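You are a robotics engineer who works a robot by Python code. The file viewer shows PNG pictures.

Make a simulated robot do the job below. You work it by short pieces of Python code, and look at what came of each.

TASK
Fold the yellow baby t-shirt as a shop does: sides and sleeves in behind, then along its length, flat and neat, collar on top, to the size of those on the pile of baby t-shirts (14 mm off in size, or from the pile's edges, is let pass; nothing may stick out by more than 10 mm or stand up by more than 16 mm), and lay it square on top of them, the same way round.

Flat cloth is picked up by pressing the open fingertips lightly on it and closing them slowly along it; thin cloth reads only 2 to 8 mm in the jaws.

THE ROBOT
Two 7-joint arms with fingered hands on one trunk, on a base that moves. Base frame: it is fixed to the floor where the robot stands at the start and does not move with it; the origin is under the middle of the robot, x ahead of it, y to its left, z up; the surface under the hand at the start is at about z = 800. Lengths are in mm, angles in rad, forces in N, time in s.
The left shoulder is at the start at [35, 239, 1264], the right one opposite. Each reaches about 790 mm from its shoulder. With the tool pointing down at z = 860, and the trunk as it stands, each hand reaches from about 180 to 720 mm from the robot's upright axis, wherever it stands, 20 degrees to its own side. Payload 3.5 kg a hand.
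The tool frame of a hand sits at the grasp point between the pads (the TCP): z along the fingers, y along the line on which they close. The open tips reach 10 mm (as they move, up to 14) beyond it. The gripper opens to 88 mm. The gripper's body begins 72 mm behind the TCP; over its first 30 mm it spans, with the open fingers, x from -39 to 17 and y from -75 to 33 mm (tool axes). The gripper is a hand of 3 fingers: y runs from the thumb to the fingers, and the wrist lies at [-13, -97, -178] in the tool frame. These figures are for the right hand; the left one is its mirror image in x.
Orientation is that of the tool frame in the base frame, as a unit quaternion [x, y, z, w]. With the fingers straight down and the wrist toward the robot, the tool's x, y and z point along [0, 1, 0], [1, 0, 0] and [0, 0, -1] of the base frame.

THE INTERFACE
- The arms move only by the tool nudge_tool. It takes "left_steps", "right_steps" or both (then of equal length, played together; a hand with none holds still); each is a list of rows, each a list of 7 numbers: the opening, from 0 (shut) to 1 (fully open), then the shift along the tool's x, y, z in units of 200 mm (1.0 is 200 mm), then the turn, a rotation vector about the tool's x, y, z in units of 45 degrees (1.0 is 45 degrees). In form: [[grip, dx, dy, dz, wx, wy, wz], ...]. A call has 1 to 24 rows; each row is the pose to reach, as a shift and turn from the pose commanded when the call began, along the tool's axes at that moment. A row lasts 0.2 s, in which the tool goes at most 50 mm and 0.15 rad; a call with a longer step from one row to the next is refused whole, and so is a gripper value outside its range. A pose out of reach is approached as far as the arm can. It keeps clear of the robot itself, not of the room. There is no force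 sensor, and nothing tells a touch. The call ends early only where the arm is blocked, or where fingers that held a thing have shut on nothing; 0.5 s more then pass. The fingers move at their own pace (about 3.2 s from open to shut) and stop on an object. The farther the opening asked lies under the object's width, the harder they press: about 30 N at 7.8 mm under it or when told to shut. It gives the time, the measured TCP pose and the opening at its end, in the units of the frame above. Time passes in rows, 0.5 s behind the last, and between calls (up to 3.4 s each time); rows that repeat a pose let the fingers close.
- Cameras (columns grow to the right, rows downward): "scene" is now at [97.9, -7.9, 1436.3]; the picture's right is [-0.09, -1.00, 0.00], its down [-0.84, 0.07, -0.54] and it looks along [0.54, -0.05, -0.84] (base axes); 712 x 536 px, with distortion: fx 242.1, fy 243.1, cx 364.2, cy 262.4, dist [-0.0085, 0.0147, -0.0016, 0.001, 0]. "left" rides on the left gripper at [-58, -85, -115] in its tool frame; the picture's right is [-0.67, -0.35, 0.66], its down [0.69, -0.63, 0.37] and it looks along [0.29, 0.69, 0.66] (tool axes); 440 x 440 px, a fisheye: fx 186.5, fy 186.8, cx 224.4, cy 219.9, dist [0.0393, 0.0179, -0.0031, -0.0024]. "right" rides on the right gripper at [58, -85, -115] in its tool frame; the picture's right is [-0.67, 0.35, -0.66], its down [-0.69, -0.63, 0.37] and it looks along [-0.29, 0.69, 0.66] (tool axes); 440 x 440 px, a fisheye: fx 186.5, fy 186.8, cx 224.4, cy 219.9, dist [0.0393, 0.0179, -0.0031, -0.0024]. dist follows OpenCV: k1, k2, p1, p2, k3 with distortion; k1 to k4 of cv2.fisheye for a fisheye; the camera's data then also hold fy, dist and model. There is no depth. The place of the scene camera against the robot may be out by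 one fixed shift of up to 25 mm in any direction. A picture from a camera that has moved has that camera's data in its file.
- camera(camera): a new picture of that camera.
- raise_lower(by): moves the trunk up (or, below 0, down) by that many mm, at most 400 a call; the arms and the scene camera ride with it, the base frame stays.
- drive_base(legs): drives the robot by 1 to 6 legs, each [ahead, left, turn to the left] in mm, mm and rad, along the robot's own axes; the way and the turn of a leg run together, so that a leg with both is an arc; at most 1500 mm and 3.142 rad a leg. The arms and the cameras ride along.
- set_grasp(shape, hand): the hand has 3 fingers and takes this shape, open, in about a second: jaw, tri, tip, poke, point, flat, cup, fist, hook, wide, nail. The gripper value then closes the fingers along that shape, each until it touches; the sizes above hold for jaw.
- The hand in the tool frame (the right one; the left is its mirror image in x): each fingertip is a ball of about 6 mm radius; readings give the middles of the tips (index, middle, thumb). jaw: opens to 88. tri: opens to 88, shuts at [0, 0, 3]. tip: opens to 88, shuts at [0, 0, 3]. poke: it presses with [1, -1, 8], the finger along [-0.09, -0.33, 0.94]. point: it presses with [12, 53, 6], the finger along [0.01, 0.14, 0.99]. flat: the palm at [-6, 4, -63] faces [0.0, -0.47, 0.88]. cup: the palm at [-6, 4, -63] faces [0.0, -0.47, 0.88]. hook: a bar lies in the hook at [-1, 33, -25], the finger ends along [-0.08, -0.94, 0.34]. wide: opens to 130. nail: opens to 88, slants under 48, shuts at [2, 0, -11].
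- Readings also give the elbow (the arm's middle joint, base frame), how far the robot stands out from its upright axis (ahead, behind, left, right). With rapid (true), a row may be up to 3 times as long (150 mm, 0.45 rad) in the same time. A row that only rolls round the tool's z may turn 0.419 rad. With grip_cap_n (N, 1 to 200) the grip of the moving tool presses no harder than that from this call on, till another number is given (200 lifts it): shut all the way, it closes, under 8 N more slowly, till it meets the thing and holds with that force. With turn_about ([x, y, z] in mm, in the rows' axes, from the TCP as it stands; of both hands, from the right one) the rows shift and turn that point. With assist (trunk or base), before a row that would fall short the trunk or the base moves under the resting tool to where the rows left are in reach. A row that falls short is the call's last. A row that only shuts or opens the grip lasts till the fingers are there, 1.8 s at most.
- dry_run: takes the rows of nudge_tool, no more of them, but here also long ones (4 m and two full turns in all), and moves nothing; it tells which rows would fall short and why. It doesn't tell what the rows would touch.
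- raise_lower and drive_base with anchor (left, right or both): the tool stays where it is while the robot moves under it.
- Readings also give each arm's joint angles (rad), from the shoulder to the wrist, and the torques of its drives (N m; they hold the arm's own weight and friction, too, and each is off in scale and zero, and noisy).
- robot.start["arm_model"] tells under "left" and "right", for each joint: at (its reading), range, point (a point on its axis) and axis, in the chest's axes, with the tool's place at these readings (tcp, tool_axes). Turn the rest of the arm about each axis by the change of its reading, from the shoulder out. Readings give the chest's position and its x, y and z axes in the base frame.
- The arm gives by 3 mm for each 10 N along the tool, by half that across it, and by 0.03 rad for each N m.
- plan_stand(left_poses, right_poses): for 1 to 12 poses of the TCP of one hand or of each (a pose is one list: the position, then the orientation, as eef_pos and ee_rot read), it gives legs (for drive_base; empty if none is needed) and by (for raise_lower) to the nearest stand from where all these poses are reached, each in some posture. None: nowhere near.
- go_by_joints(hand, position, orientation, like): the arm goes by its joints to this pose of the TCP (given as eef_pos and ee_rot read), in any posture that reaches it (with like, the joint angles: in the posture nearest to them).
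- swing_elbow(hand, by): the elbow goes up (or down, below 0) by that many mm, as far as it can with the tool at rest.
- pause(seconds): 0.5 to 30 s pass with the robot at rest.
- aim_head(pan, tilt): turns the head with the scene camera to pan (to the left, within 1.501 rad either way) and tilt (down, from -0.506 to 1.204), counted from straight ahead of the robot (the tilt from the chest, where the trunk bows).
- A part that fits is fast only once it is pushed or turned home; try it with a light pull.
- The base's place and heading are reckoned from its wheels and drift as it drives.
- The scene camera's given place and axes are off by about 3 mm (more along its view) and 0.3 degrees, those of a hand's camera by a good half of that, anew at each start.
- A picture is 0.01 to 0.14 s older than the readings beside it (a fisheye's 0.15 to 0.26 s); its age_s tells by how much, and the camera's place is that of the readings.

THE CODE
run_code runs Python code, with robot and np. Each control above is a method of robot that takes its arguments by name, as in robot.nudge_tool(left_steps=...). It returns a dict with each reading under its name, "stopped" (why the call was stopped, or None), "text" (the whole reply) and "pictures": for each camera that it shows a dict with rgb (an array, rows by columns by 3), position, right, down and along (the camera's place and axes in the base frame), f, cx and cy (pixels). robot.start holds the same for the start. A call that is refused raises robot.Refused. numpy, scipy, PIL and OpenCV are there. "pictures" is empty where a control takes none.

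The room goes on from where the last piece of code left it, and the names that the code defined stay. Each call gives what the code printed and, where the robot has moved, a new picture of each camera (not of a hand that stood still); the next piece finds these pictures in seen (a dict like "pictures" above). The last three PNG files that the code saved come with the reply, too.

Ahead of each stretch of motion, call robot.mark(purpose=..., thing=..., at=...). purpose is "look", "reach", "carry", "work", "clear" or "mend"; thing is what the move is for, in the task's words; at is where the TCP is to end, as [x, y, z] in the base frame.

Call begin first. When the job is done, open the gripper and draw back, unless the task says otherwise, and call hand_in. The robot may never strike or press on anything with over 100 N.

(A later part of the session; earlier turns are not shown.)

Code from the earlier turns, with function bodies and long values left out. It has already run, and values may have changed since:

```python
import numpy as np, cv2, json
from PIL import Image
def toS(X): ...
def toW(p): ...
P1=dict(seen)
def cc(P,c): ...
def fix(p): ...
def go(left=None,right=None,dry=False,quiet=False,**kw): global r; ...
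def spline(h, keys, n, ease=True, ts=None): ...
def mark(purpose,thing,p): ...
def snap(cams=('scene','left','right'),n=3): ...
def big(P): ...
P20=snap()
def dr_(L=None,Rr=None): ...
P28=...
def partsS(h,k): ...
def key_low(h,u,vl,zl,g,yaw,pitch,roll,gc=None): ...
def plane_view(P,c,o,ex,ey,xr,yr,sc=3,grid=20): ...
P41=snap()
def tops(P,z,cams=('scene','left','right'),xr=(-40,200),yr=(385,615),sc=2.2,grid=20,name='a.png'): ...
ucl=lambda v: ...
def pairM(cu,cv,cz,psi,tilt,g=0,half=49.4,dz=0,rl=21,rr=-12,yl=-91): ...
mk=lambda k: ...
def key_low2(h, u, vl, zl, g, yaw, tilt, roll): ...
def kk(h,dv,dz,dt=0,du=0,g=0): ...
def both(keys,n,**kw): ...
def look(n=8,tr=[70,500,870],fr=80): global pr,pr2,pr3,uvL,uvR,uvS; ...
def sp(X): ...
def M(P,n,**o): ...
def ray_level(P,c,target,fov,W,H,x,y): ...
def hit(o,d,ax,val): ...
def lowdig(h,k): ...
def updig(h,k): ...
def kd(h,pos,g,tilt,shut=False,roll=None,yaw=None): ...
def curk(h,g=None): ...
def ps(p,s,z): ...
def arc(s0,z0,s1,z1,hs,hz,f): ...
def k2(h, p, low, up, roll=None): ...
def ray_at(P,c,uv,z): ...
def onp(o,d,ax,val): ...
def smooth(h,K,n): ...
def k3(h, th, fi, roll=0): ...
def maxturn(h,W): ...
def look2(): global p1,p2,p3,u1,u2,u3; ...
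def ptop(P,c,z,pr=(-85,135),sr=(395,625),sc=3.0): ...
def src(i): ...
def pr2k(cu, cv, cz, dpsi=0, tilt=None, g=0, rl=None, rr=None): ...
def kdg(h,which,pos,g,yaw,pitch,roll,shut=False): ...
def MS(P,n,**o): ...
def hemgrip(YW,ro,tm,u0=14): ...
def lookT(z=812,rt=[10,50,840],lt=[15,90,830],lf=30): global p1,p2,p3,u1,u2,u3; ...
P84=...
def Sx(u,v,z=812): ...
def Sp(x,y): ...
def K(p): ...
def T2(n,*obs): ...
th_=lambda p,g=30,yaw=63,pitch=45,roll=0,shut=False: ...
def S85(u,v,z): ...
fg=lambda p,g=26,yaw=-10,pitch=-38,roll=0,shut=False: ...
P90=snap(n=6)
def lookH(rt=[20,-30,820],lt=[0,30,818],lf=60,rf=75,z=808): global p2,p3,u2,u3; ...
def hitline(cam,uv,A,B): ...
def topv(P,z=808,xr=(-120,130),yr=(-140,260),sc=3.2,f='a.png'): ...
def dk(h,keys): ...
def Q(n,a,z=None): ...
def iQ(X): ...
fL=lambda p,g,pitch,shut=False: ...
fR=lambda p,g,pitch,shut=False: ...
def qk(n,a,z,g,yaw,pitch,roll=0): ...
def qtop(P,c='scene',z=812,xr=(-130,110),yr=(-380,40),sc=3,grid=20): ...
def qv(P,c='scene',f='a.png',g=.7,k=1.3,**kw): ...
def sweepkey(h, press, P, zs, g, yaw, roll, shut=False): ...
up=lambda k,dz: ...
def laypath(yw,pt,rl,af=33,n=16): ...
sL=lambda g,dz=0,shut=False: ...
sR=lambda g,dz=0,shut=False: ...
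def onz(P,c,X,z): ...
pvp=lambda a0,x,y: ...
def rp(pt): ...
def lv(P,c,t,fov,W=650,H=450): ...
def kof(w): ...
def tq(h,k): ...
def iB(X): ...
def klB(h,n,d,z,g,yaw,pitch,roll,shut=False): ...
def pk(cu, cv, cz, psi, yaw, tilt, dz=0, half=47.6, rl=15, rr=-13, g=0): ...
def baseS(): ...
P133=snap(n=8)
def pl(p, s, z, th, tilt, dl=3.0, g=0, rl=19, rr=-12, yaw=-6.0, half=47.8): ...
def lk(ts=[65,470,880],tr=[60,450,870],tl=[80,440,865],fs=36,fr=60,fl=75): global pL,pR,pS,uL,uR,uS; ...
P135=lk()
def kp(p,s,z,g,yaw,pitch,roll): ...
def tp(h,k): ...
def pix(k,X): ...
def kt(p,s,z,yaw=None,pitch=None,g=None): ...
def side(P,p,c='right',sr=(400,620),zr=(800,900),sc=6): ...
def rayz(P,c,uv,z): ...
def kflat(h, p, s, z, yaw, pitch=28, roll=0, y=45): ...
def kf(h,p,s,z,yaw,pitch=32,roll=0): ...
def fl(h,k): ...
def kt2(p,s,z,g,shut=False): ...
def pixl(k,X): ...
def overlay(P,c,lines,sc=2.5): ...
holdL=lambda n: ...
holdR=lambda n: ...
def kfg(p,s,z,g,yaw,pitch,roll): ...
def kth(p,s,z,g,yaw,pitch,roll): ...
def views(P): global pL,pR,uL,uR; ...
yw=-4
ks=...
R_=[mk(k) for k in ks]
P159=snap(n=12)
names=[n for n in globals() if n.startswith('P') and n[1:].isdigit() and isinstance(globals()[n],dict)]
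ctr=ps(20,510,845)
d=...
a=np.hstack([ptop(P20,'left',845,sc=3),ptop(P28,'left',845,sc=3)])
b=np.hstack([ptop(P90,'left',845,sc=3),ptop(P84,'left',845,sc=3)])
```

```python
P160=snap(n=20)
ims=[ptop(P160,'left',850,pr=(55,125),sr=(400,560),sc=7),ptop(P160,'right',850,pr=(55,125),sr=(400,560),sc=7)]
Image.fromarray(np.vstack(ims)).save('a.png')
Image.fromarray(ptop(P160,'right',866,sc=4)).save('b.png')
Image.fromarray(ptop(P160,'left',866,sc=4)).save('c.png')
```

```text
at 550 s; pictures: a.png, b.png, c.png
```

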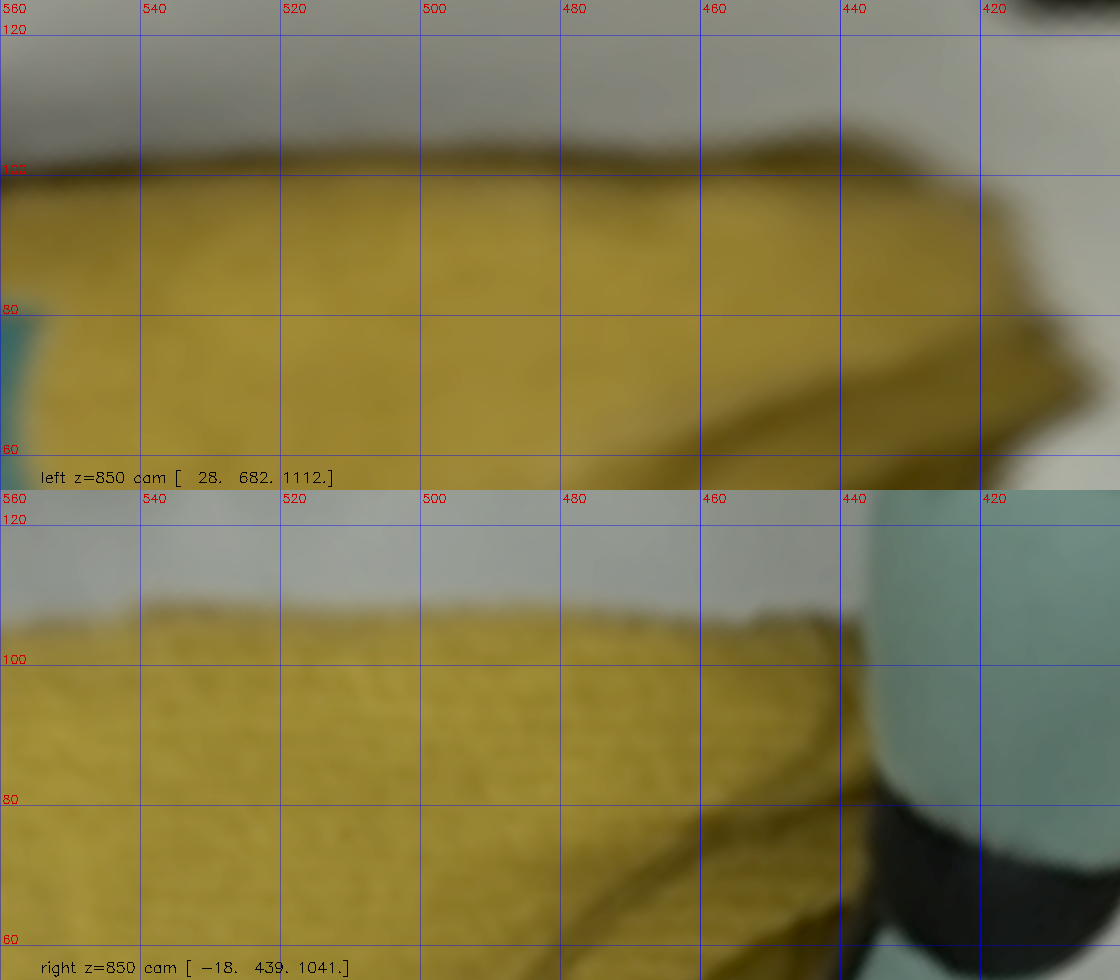

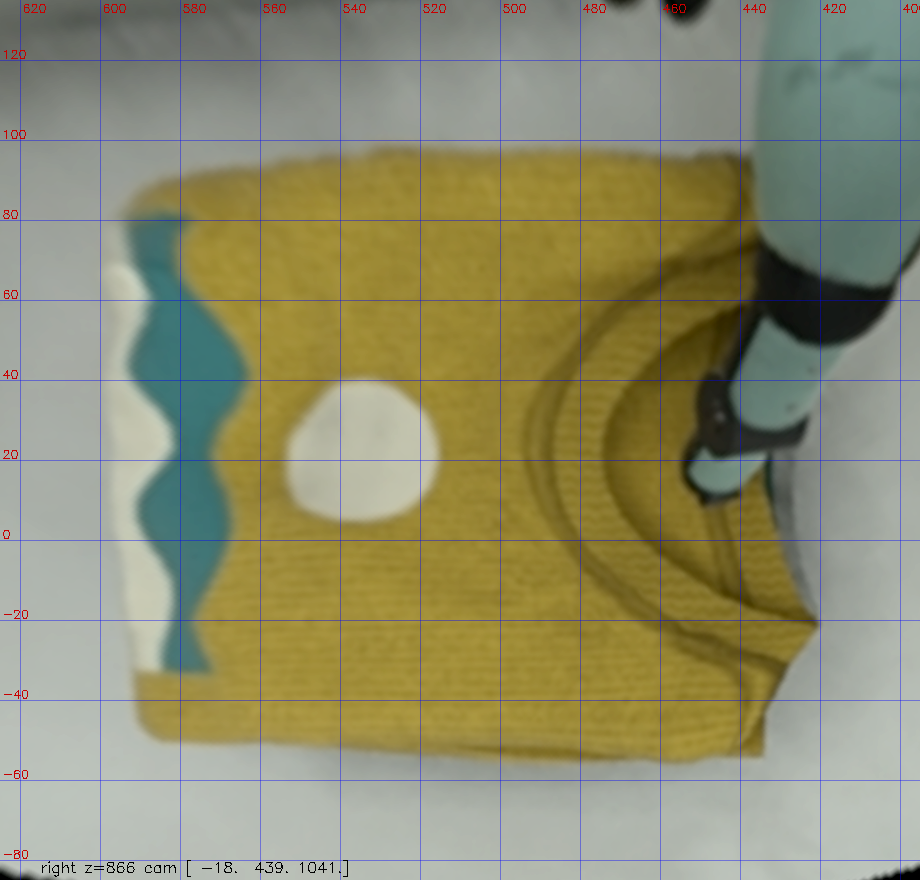

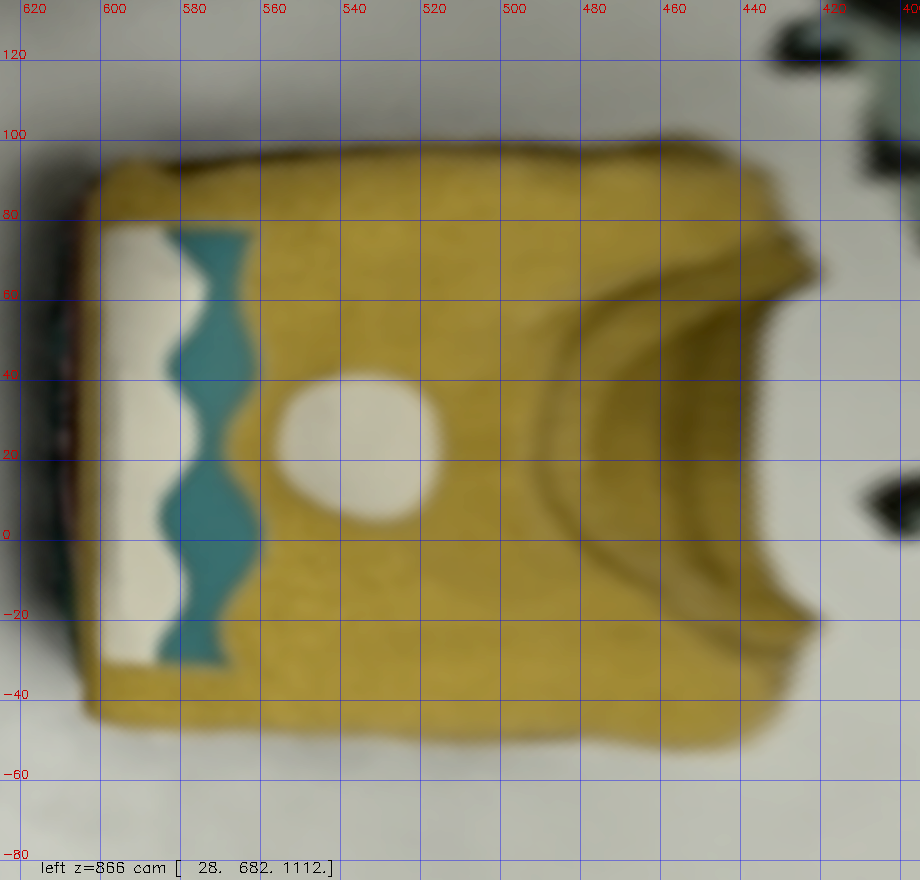

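```python
for yw,ro in [(-12,27),(-12,32),(-10,30),(-14,34)]:
    down=[kth(16,447,895,88,-2,-3,27),kth(19,451,881,88,-6,-4,28),kth(20,453,868,88,-10,-4.5,ro),kth(20,454,859,88,yw,-4.5,ro),kth(20,454,855,88,yw,-4,ro)]
    push=[kth(20-5*f,454,855,88-28*f,yw,-4+3*f,ro) for f in (.15,.3,.45,.6,.75,.88,1)]
    R_=[mk(k) for k in down+push]
    print(yw,ro,round(maxturn('right',R_),3),dr_(holdL(len(R_)),R_)[:220])
    print('  ',tp('right',down[-1]),tp('right',push[-1]))
```

```text
-12 27 0.075 right hand would fall short: row 3, 4, 5, 6, 7, 8, 9, 10, 11, 12 (row 3: joint 3, 5 at its end (1 is at the shoulder); short by 13.0 mm and 0.087 rad; another posture of the arm reaches the last pose; with assist the rob
   [[120.0, 449.0, 849.0], [119.0, 436.0, 843.0], [20.0, 454.0, 855.0]] [[88.0, 452.0, 854.0], [86.0, 439.0, 849.0], [15.0, 454.0, 855.0]]
-12 32 0.103 right hand would fall short: row 7, 8, 9, 10, 11, 12 (row 7: joint 3, 5 at its end (1 is at the shoulder); short by 5.0 mm and 0.035 rad; another posture of the arm reaches the last pose; with assist the robot looks for 
   [[120.0, 449.0, 849.0], [119.0, 437.0, 842.0], [20.0, 454.0, 855.0]] [[88.0, 452.0, 855.0], [86.0, 440.0, 848.0], [15.0, 454.0, 855.0]]
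-10 30 0.081 right hand would fall short: row 3, 4, 5, 6, 7, 8, 9, 10, 11, 12 (row 3: joint 3, 5 at its end (1 is at the shoulder); short by 6.0 mm and 0.052 rad; another posture of the arm reaches the last pose; with assist the robo
   [[121.0, 452.0, 849.0], [119.0, 440.0, 843.0], [20.0, 454.0, 855.0]] [[88.0, 454.0, 855.0], [87.0, 442.0, 848.0], [15.0, 454.0, 855.0]]
-14 34 0.13 right hand would fall short: row 9, 10, 11, 12 (row 9: joint 3, 5 at its end (1 is at the shoulder); short by 4.0 mm and 0.035 rad; another posture of the arm reaches the last pose; with assist the robot looks for a plac
   [[120.0, 445.0, 849.0], [118.0, 434.0, 842.0], [20.0, 454.0, 855.0]] [[88.0, 449.0, 855.0], [86.0, 437.0, 848.0], [15.0, 454.0, 855.0]]
at 552 s; pictures: scene
```

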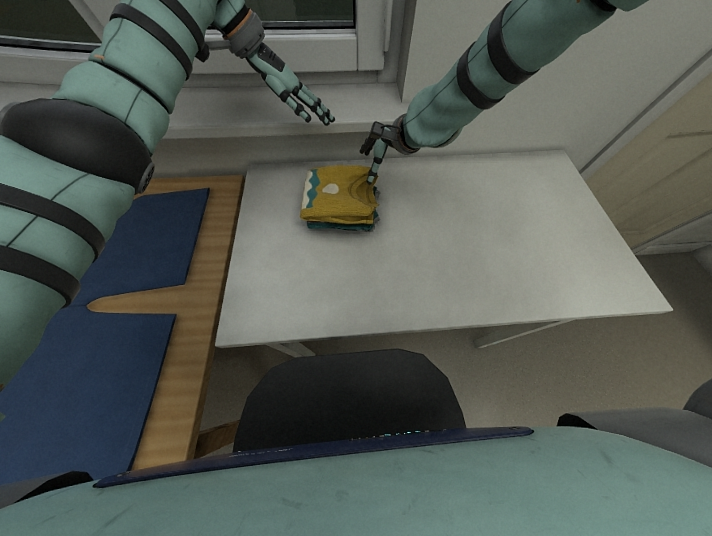

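```python
for yw,ro in [(-7,33),(-8,35),(-9,36),(-6,32)]:
    down=[kth(16,445,895,88,-.5,-3,29),kth(19,447,881,88,-3,-4,31),kth(20,448,868,88,yw+1.5,-4.5,ro),kth(20,449,859,88,yw,-4.5,ro),kth(20,449,855,88,yw,-4,ro)]
    push=[kth(20-5*f,449,855,88-28*f,yw,-4+3*f,ro) for f in (.15,.3,.45,.6,.75,.88,1)]
    up=[kth(17,449,855,67,yw,-1.8,ro),kth(19,449,855,74,yw,-2.5,ro),kth(21,449,855,80,yw,-3.2,ro),kth(23,449,856,86,yw,-4,ro),kth(23.5,448,859,88,yw,-4,ro),kth(23,447,867,88,yw+1,-4,ro),kth(21,444,880,88,-3,-4,31),kth(17,439,894,88,0,-3,29),kth(11,430,905,88,3,-1,27)]
    R_=[mk(k) for k in down+push+up]
    print(yw,ro,round(maxturn('right',R_),3),dr_(holdL(len(R_)),R_)[:220])
    print('  ',tp('right',down[-1]),tp('right',push[-1]),{a:sp(b).round().tolist() for a,b in partsS('right',down[-1]).items()})
```

```text
-7 33 0.073 every row is in reach
   [[121.0, 453.0, 849.0], [120.0, 440.0, 842.0], [20.0, 449.0, 855.0]] [[88.0, 453.0, 855.0], [88.0, 441.0, 848.0], [15.0, 449.0, 855.0]] {'cam': [-5.0, 434.0, 987.0], 'c1': [0.0, 422.0, 928.0], 'c2': [-2.0, 376.0, 898.0], 'c3': [108.0, 421.0, 921.0], 'wrist': [-17.0, 340.0, 1002.0]}
-8 35 0.102 every row is in reach
   [[121.0, 451.0, 849.0], [120.0, 439.0, 842.0], [20.0, 449.0, 855.0]] [[88.0, 452.0, 855.0], [87.0, 440.0, 848.0], [15.0, 449.0, 855.0]] {'cam': [-6.0, 430.0, 987.0], 'c1': [1.0, 420.0, 927.0], 'c2': [-4.0, 375.0, 895.0], 'c3': [108.0, 417.0, 920.0], 'wrist': [-19.0, 336.0, 998.0]}
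-9 36 0.128 every row is in reach
   [[121.0, 449.0, 850.0], [120.0, 437.0, 842.0], [20.0, 449.0, 855.0]] [[88.0, 450.0, 855.0], [87.0, 439.0, 848.0], [15.0, 449.0, 855.0]] {'cam': [-6.0, 428.0, 986.0], 'c1': [-0.0, 420.0, 927.0], 'c2': [-4.0, 375.0, 894.0], 'c3': [107.0, 415.0, 919.0], 'wrist': [-22.0, 335.0, 996.0]}
-6 32 0.073 every row is in reach
   [[120.0, 454.0, 849.0], [120.0, 442.0, 842.0], [20.0, 449.0, 855.0]] [[88.0, 454.0, 855.0], [88.0, 442.0, 848.0], [15.0, 449.0, 855.0]] {'cam': [-5.0, 436.0, 987.0], 'c1': [1.0, 424.0, 929.0], 'c2': [-1.0, 376.0, 899.0], 'c3': [109.0, 424.0, 921.0], 'wrist': [-15.0, 342.0, 1004.0]}
at 554 s; pictures: scene
```

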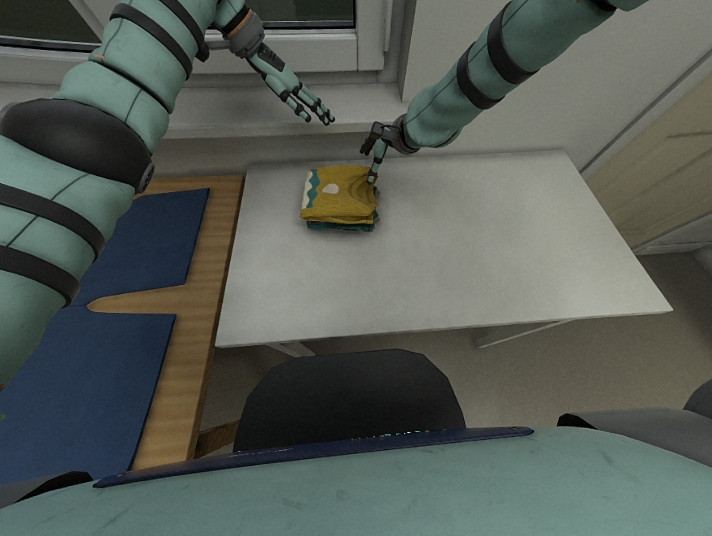

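```python
yw,ro=-8,35
down=[kth(16,445,895,88,-.5,-3,29),kth(19,447,881,88,-3,-4,31.5),kth(20,448,868,88,yw+2,-4.5,34),kth(20,449,860,88,yw,-4.5,ro),kth(20,449,856,88,yw,-4,ro)]
push=[kth(20-5*f,449,856,88-28*f,yw,-4+2.5*f,ro) for f in (.15,.3,.45,.6,.75,.88,1)]
up=[kth(17,449,856,67,yw,-2,ro),kth(19,449,856,74,yw,-2.7,ro),kth(21,449,856,80,yw,-3.4,ro),kth(23,449,857,86,yw,-4,ro),kth(23.5,448,860,88,yw,-4,ro),kth(23,447,868,88,yw+1,-4,ro),kth(21,444,881,88,-3.5,-4,32),kth(17,439,894,88,0,-3,29),kth(11,430,905,88,3,-1,27)]
R_=[mk(k) for k in down+push+up]
assert dr_(holdL(len(R_)),R_).startswith('every row') and maxturn('right',R_)<0.149
mark('work','far corner of the yellow t-shirt',push[-1][:3])
go(right=[mk(k) for k in down+push])
P161=snap(n=3)
mark('clear','yellow t-shirt',up[-1][:3])
go(right=[mk(k) for k in up])
P162=snap(n=12)
Image.fromarray(np.hstack([ptop(P161,'left',850,sc=3.3),ptop(P162,'left',850,sc=3.3)])).save('a.png')
Image.fromarray(np.hstack([ptop(P162,'right',866,sc=3.3),ptop(P162,'scene',860,sc=3.3)])).save('b.png')
Image.fromarray(np.vstack([ptop(P162,'left',850,pr=(55,125),sr=(400,560),sc=7),ptop(P162,'right',850,pr=(55,125),sr=(400,560),sc=7)])).save('c.png')
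```

```text
["right joints allow a turn about the tool's z of: [0.0, -2.269]"]
t 558.7 stopped None chest z 1147.6
left S [150.5 602.7 984.6] cmd [150.9 602.2 985. ] ypr [-96.   -9.9   0. ] open 80.5 q [1.47, 0.38, -0.44, 0.71, 1.97, -2.12, -0.46]
    tips [[133.0, 521.9, 991.8], [149.8, 510.7, 985.8], [110.9, 553.1, 1016.5]] tool [[-8.9, 79.7, -21.3], [9.0, 89.9, -17.0], [-34.2, 47.1, -40.7]] tq [16.37, 5.58, 4.31, 4.37, 0.4, 0.23, 0.01]
right S [ 99.2 438.  857. ] cmd [ 99.9 438.2 857.1] ypr [-8.1 -1.6 35. ] open 49.5 q [2.05, 0.56, -2.56, 1.72, 2.73, 0.55, 0.4]
    tips [[130.3, 439.5, 855.0], [133.0, 427.7, 847.9], [73.1, 443.5, 856.9]] tool [[4.1, 30.6, 4.3], [-9.2, 35.2, 3.5], [0.9, -26.6, 1.7]] tq [14.39, 4.36, 1.5, -2.03, -0.17, 0.15, 0.02]
["right joints allow a turn about the tool's z of: [0.0, -0.349]"]
t 561.2 stopped None chest z 1147.6
left S [150.2 602.5 984.6] cmd [150.9 602.2 985. ] ypr [-96.   -9.9   0. ] open 80.5 q [1.47, 0.37, -0.44, 0.7, 1.97, -2.12, -0.46]
    tips [[132.8, 521.8, 991.8], [149.6, 510.6, 985.8], [110.6, 553.0, 1016.5]] tool [[-8.9, 79.7, -21.3], [9.0, 89.9, -17.0], [-34.2, 47.1, -40.7]] tq [16.55, 4.87, 4.2, 3.9, 0.35, 0.29, -0.08]
right S [107.8 427.5 906.5] cmd [108.4 427.8 906.3] ypr [ 3.2 -1.3 26.9] open 86.1 q [2.17, 0.64, -2.55, 1.69, 2.66, 0.24, 0.41]
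    tips [[156.8, 435.6, 906.1], [158.0, 423.2, 899.0], [58.1, 424.8, 907.2]] tool [[5.1, 49.4, 1.8], [-9.2, 50.0, 2.5], [-0.1, -49.8, 0.4]] tq [14.54, 3.84, 1.93, -2.82, -0.14, 0.21, 0.02]
at 561 s; pictures: scene, right, a.png, b.png, c.png
```

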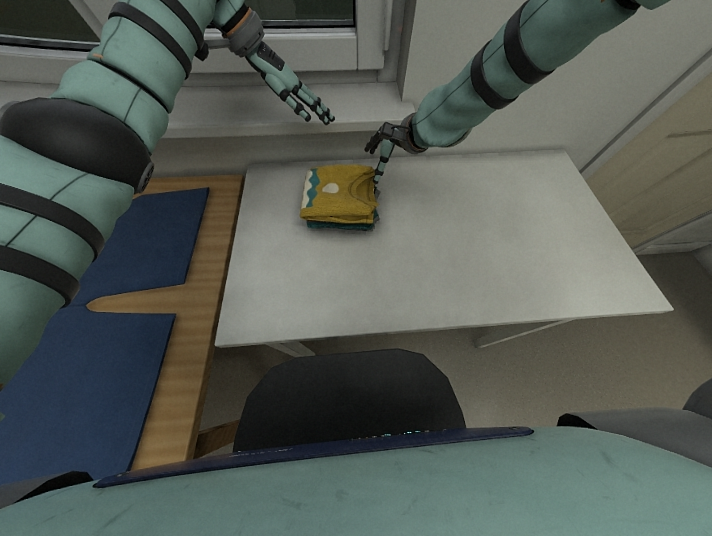

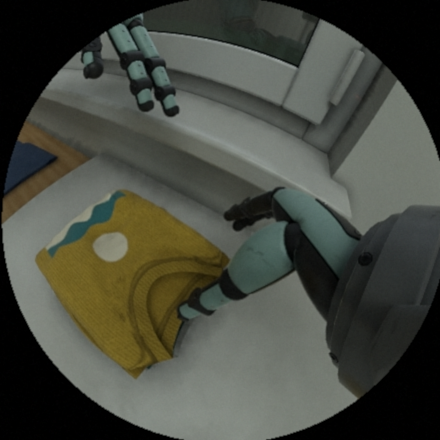

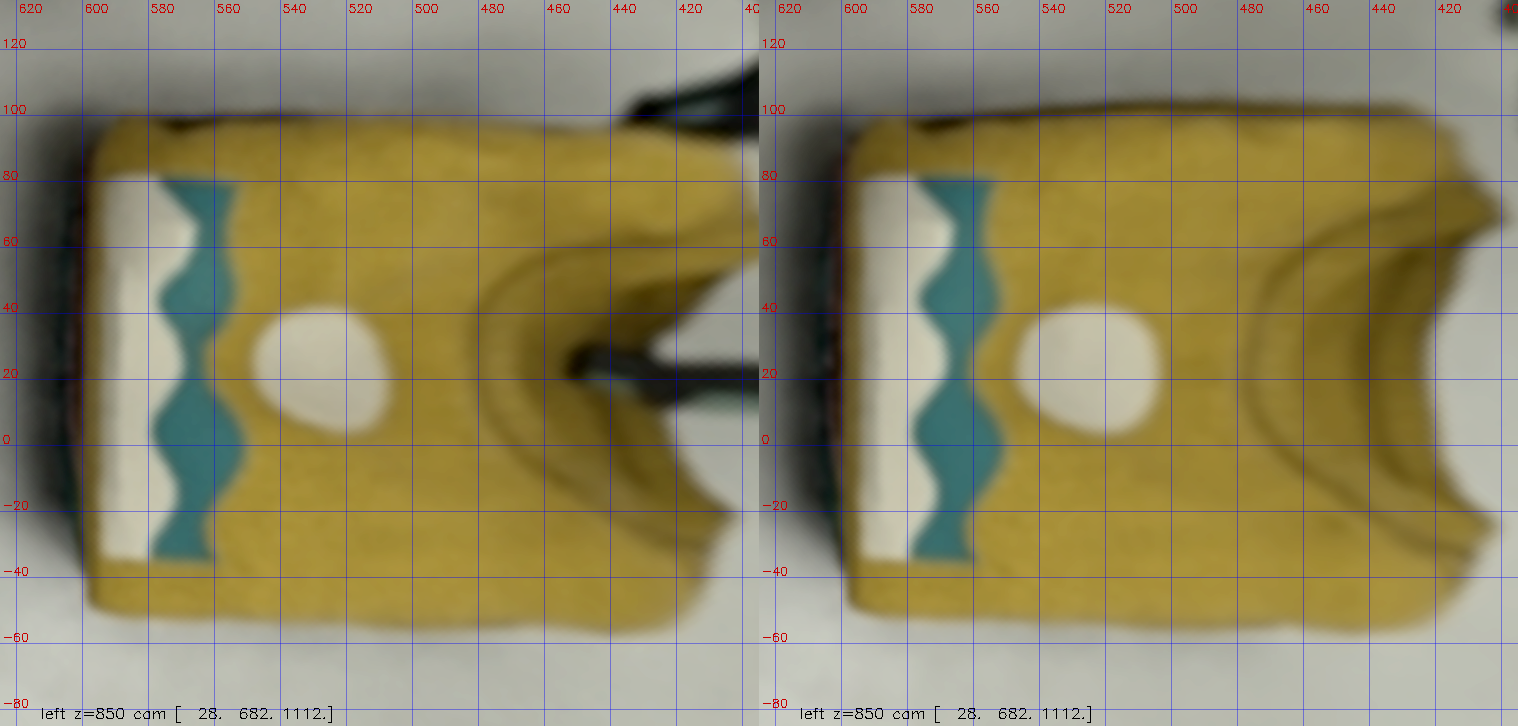

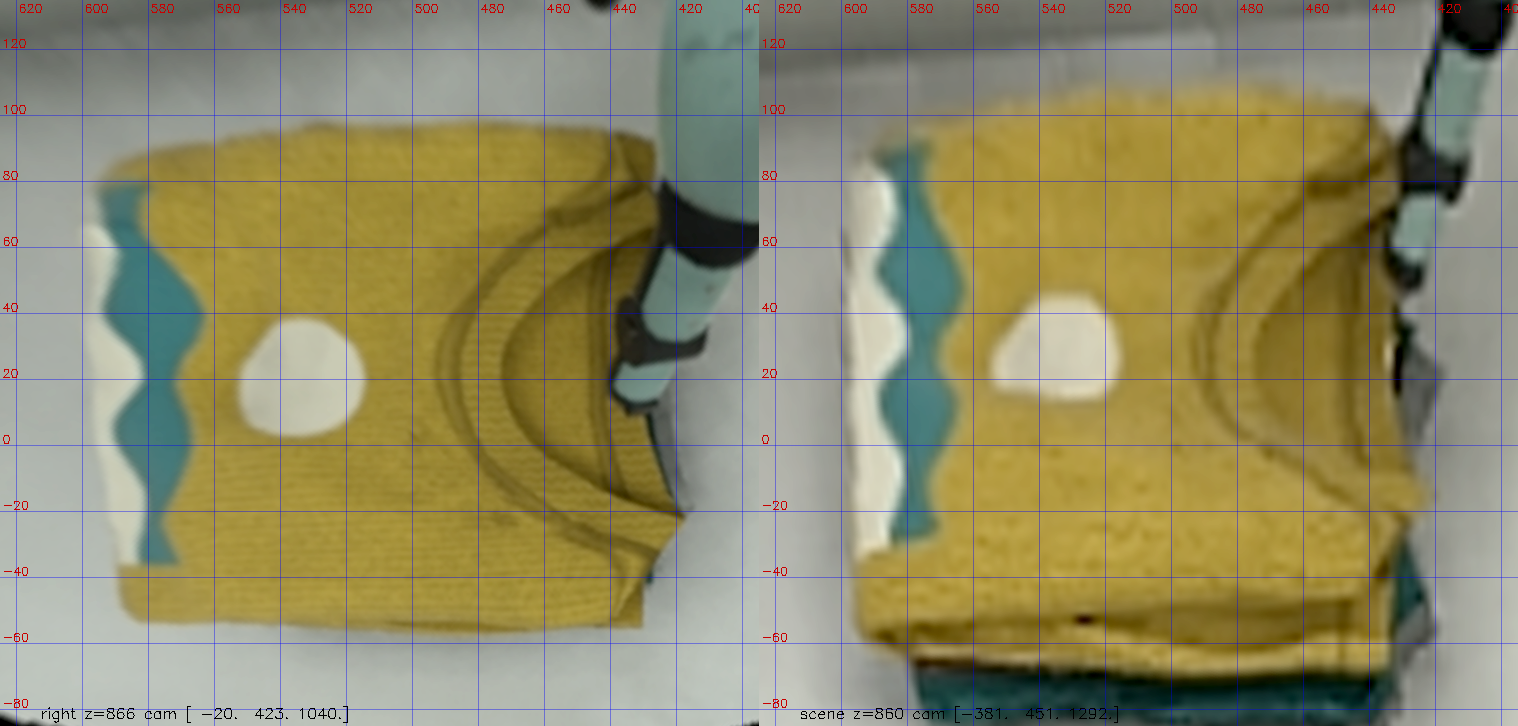

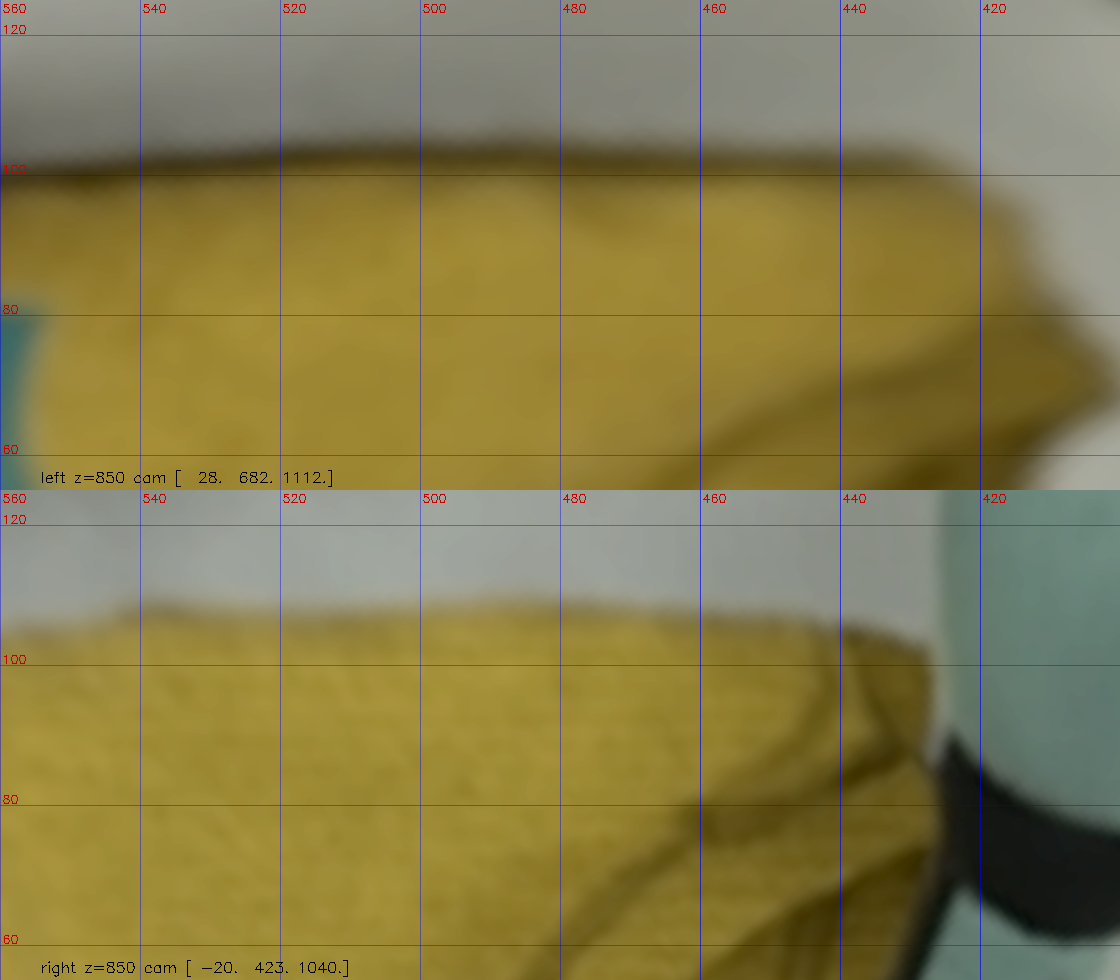

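```python
kRf=kp(-95,300,925,88,42,46,0)
kLf=kp(-70,720,965,88,-40,22,0)
R_=spline('right',[kp(10,365,925,88,20,16,18),kRf],15)
L=spline('left',[kLf],15)
print(round(maxturn('right',R_),3),round(maxturn('left',L),3),dr_(L,R_)[:300])
for w,wl in zip(R_[::2],L[::2]):
    k=kof(w); print(tp('right',k),'cam',sp(partsS('right',k)['cam']).round(), '| L', fl('left',kof(wl))[1], fl('left',kof(wl))[5])
```

```text
0.095 0.101 every row is in reach
[[106.0, 446.0, 907.0], [108.0, 433.0, 902.0], [8.0, 422.0, 906.0]] cam [ -26.  416. 1037.] | L [93.0, 531.0, 985.0] [20.0, 682.0, 1111.0]
[[92.0, 429.0, 917.0], [96.0, 416.0, 912.0], [-3.0, 398.0, 909.0]] cam [ -46.  390. 1037.] | L [85.0, 544.0, 988.0] [-4.0, 694.0, 1105.0]
[[71.0, 407.0, 930.0], [77.0, 395.0, 925.0], [-19.0, 367.0, 911.0]] cam [ -77.  357. 1033.] | L [74.0, 564.0, 992.0] [-38.0, 709.0, 1096.0]
[[42.0, 386.0, 938.0], [50.0, 375.0, 935.0], [-40.0, 337.0, 907.0]] cam [-113.  322. 1019.] | L [60.0, 590.0, 997.0] [-78.0, 722.0, 1084.0]
[[8.0, 367.0, 945.0], [17.0, 356.0, 943.0], [-63.0, 311.0, 900.0]] cam [-153.  288.  998.] | L [43.0, 620.0, 1002.0] [-121.0, 732.0, 1070.0]
[[-26.0, 350.0, 950.0], [-16.0, 340.0, 950.0], [-85.0, 292.0, 894.0]] cam [-188.  260.  976.] | L [25.0, 648.0, 1006.0] [-158.0, 738.0, 1057.0]
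[[-55.0, 338.0, 955.0], [-45.0, 328.0, 955.0], [-105.0, 280.0, 889.0]] cam [-215.  242.  956.] | L [9.0, 671.0, 1009.0] [-187.0, 739.0, 1047.0]
[[-74.0, 331.0, 958.0], [-64.0, 322.0, 958.0], [-117.0, 275.0, 887.0]] cam [-233.  233.  944.] | L [-2.0, 686.0, 1010.0] [-204.0, 740.0, 1040.0]
at 561 s; pictures: scene
```

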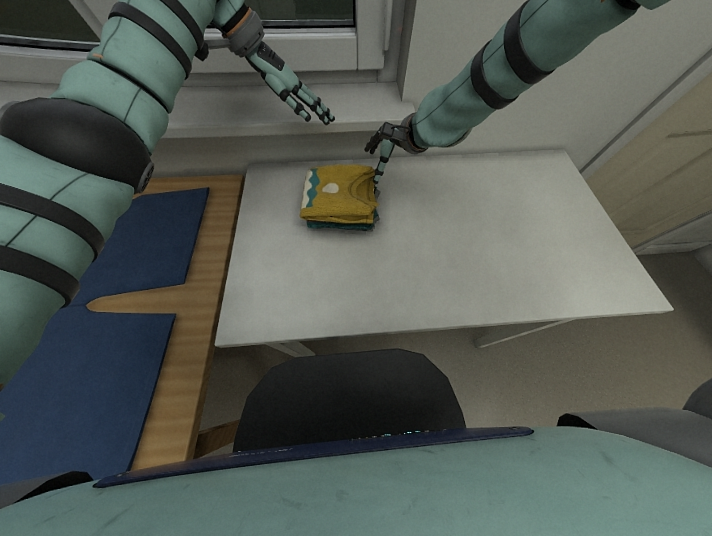

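```python
mark('clear','yellow t-shirt on the pile',kRf[:3])
go(left=L,right=R_)
P163=lk(ts=ps(20,510,850),tr=ps(20,500,850),tl=ps(20,510,850),fs=32,fr=42,fl=42)
```

```text
["left joints allow a turn about the tool's z of: [4.538, -1.92]", "right joints allow a turn about the tool's z of: [0.698, -3.84]"]
t 565.4 stopped None chest z 1147.7
left S [  7.9 723.8 964.4] cmd [  8.2 723.3 965. ] ypr [-39.8  22.   -0.3] open 80.5 q [0.37, 0.71, 0.07, 2.17, 1.49, -1.45, 0.29]
    tips [[52.9, 674.9, 1014.1], [72.9, 681.5, 1013.8], [7.9, 679.6, 1020.0]] tool [[-8.9, 79.7, -21.3], [9.0, 89.9, -17.0], [-34.2, 47.1, -40.7]] tq [7.57, 6.4, 4.98, 3.59, 0.17, 0.54, 0.0]
right S [-62.7 308.4 926.3] cmd [-62.  308.5 925. ] ypr [41.9 45.8  0. ] open 86.1 q [1.48, 1.56, -2.19, 2.34, 1.49, 0.95, -0.77]
    tips [[-39.6, 336.0, 960.5], [-29.3, 326.0, 960.4], [-88.3, 285.3, 890.3]] tool [[5.1, 49.4, 1.8], [-9.2, 50.0, 2.5], [-0.1, -49.8, 0.4]] tq [7.4, 3.32, 2.53, 1.29, -0.24, 0.25, 0.03]
at 565 s; pictures: scene, right, left, a.png, b.png, c.png
```

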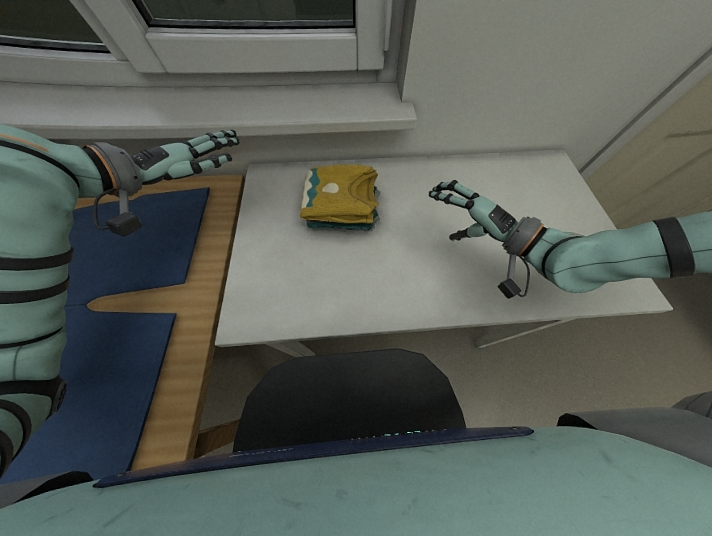

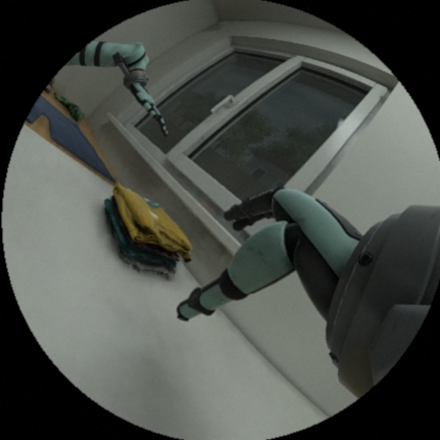

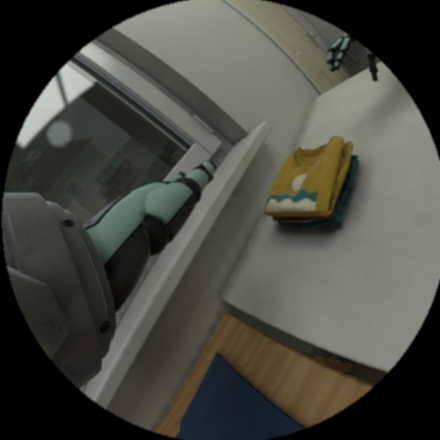

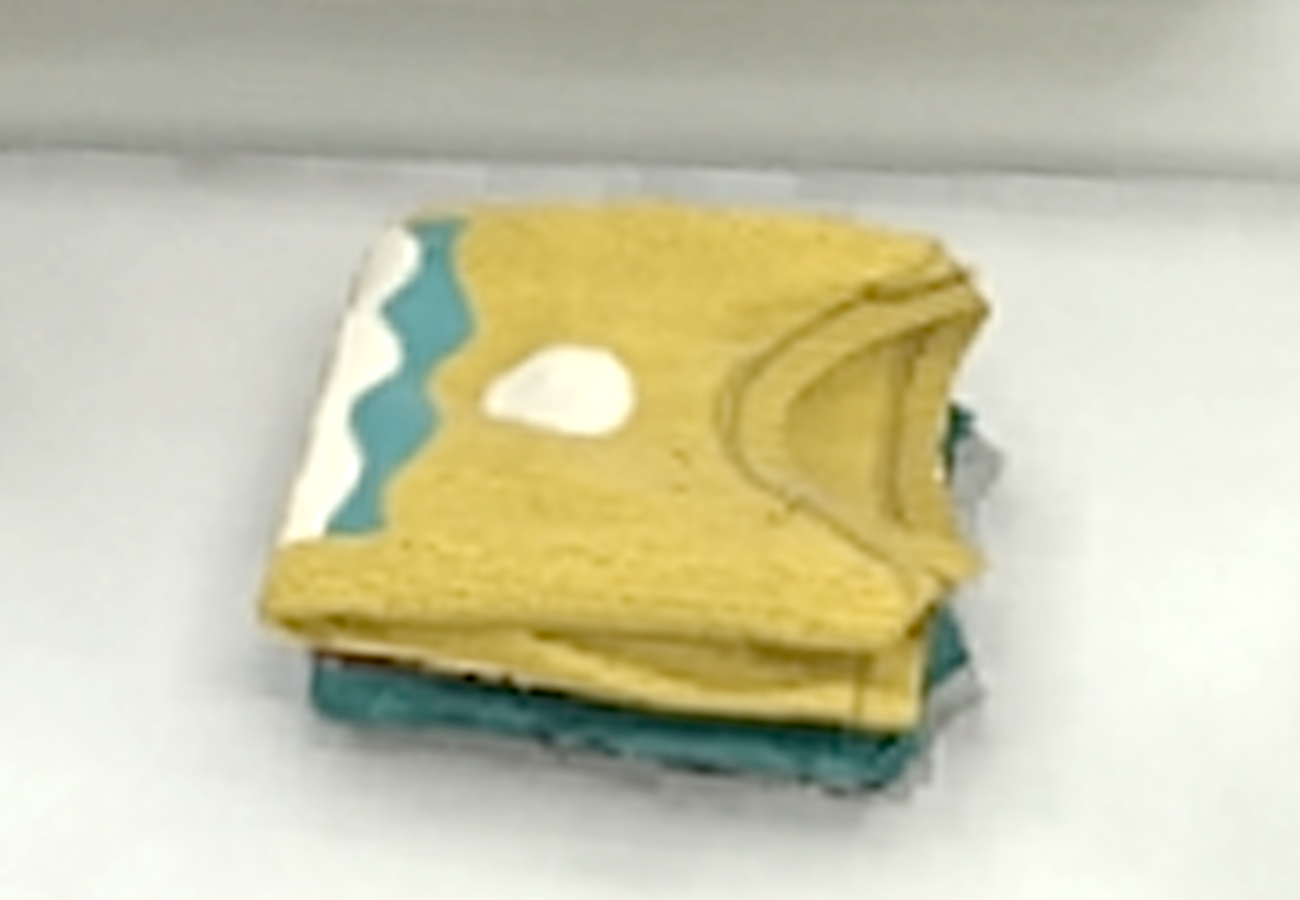

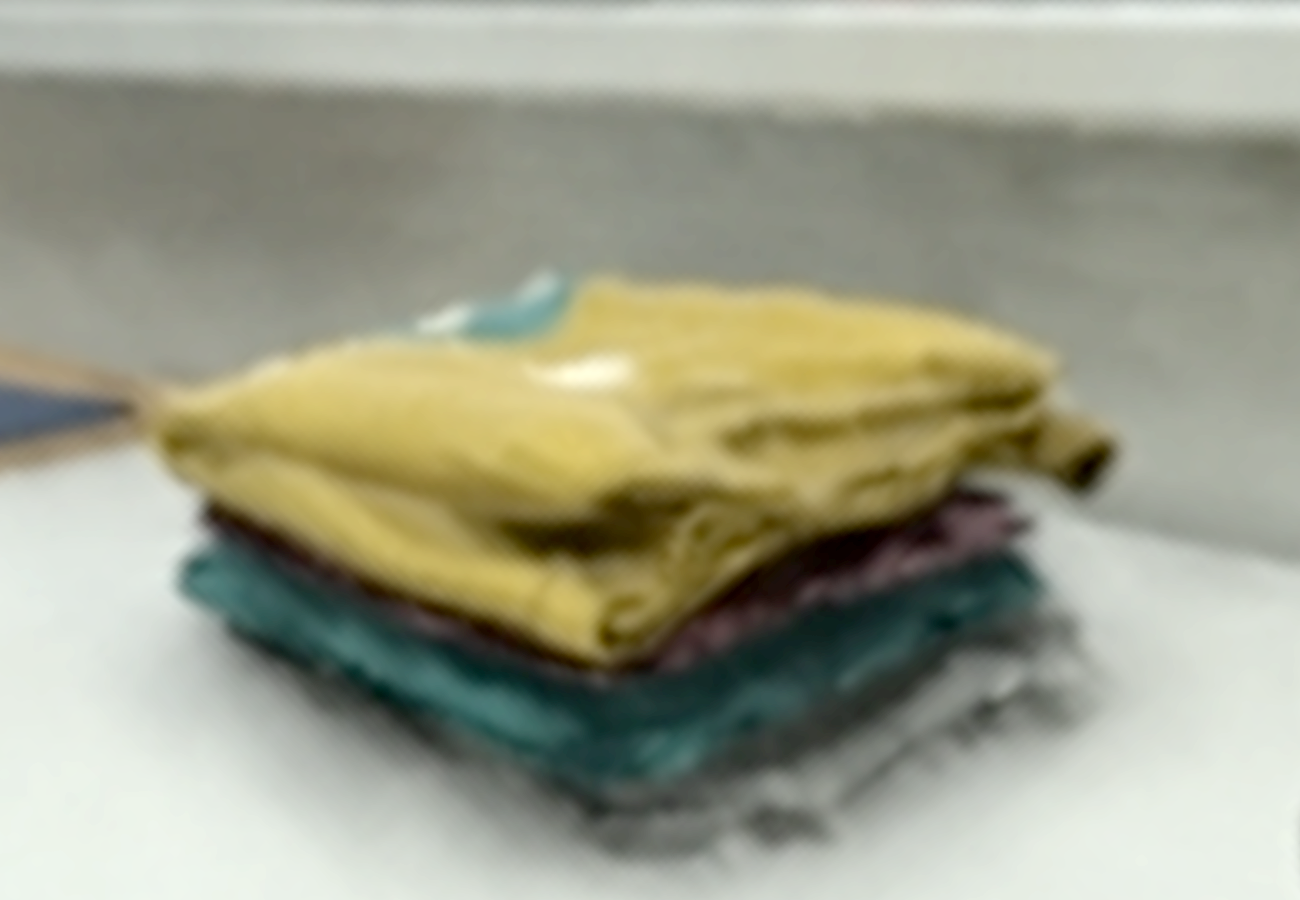

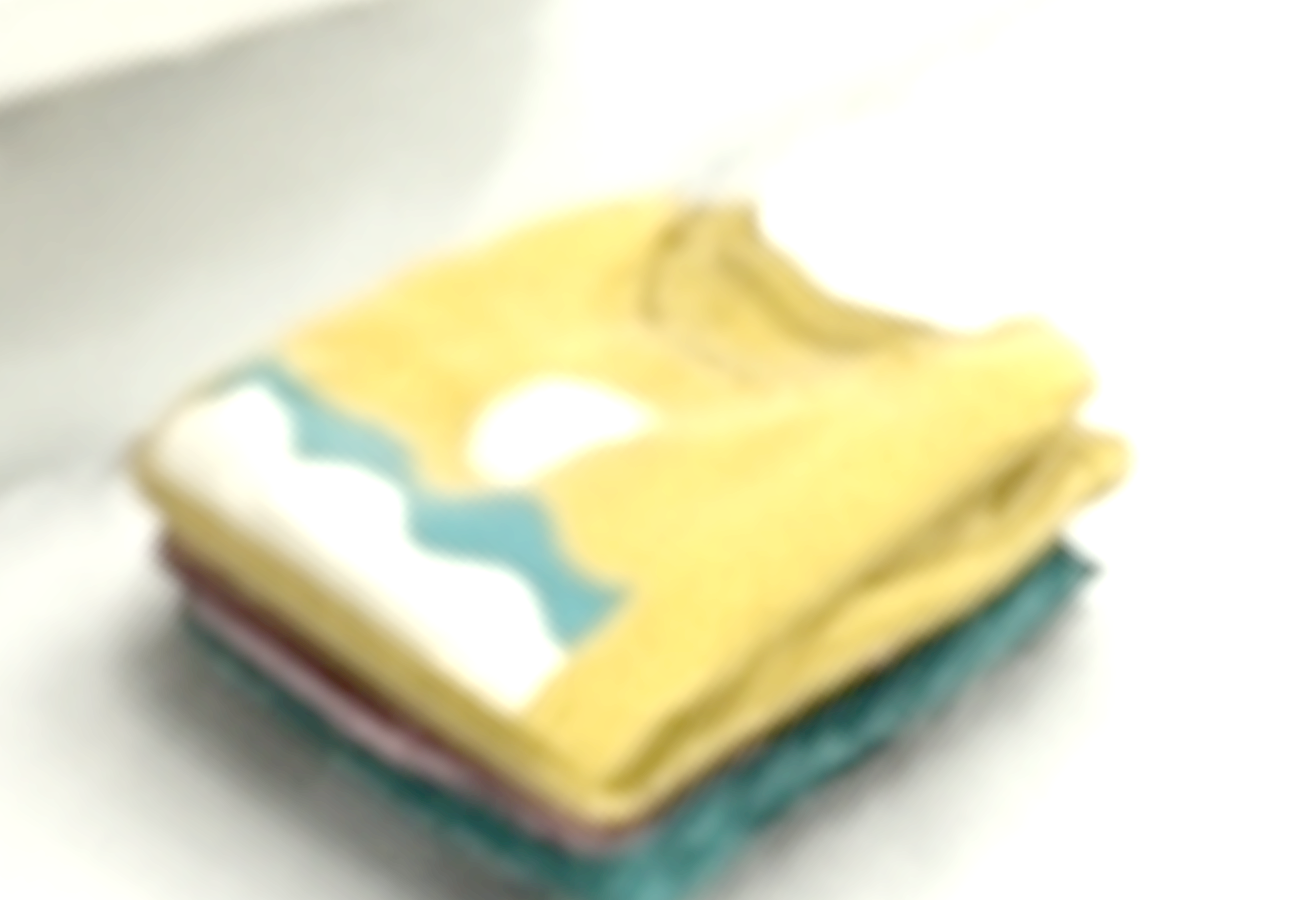

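Request:
hand_in()

```text
Handed in.
```

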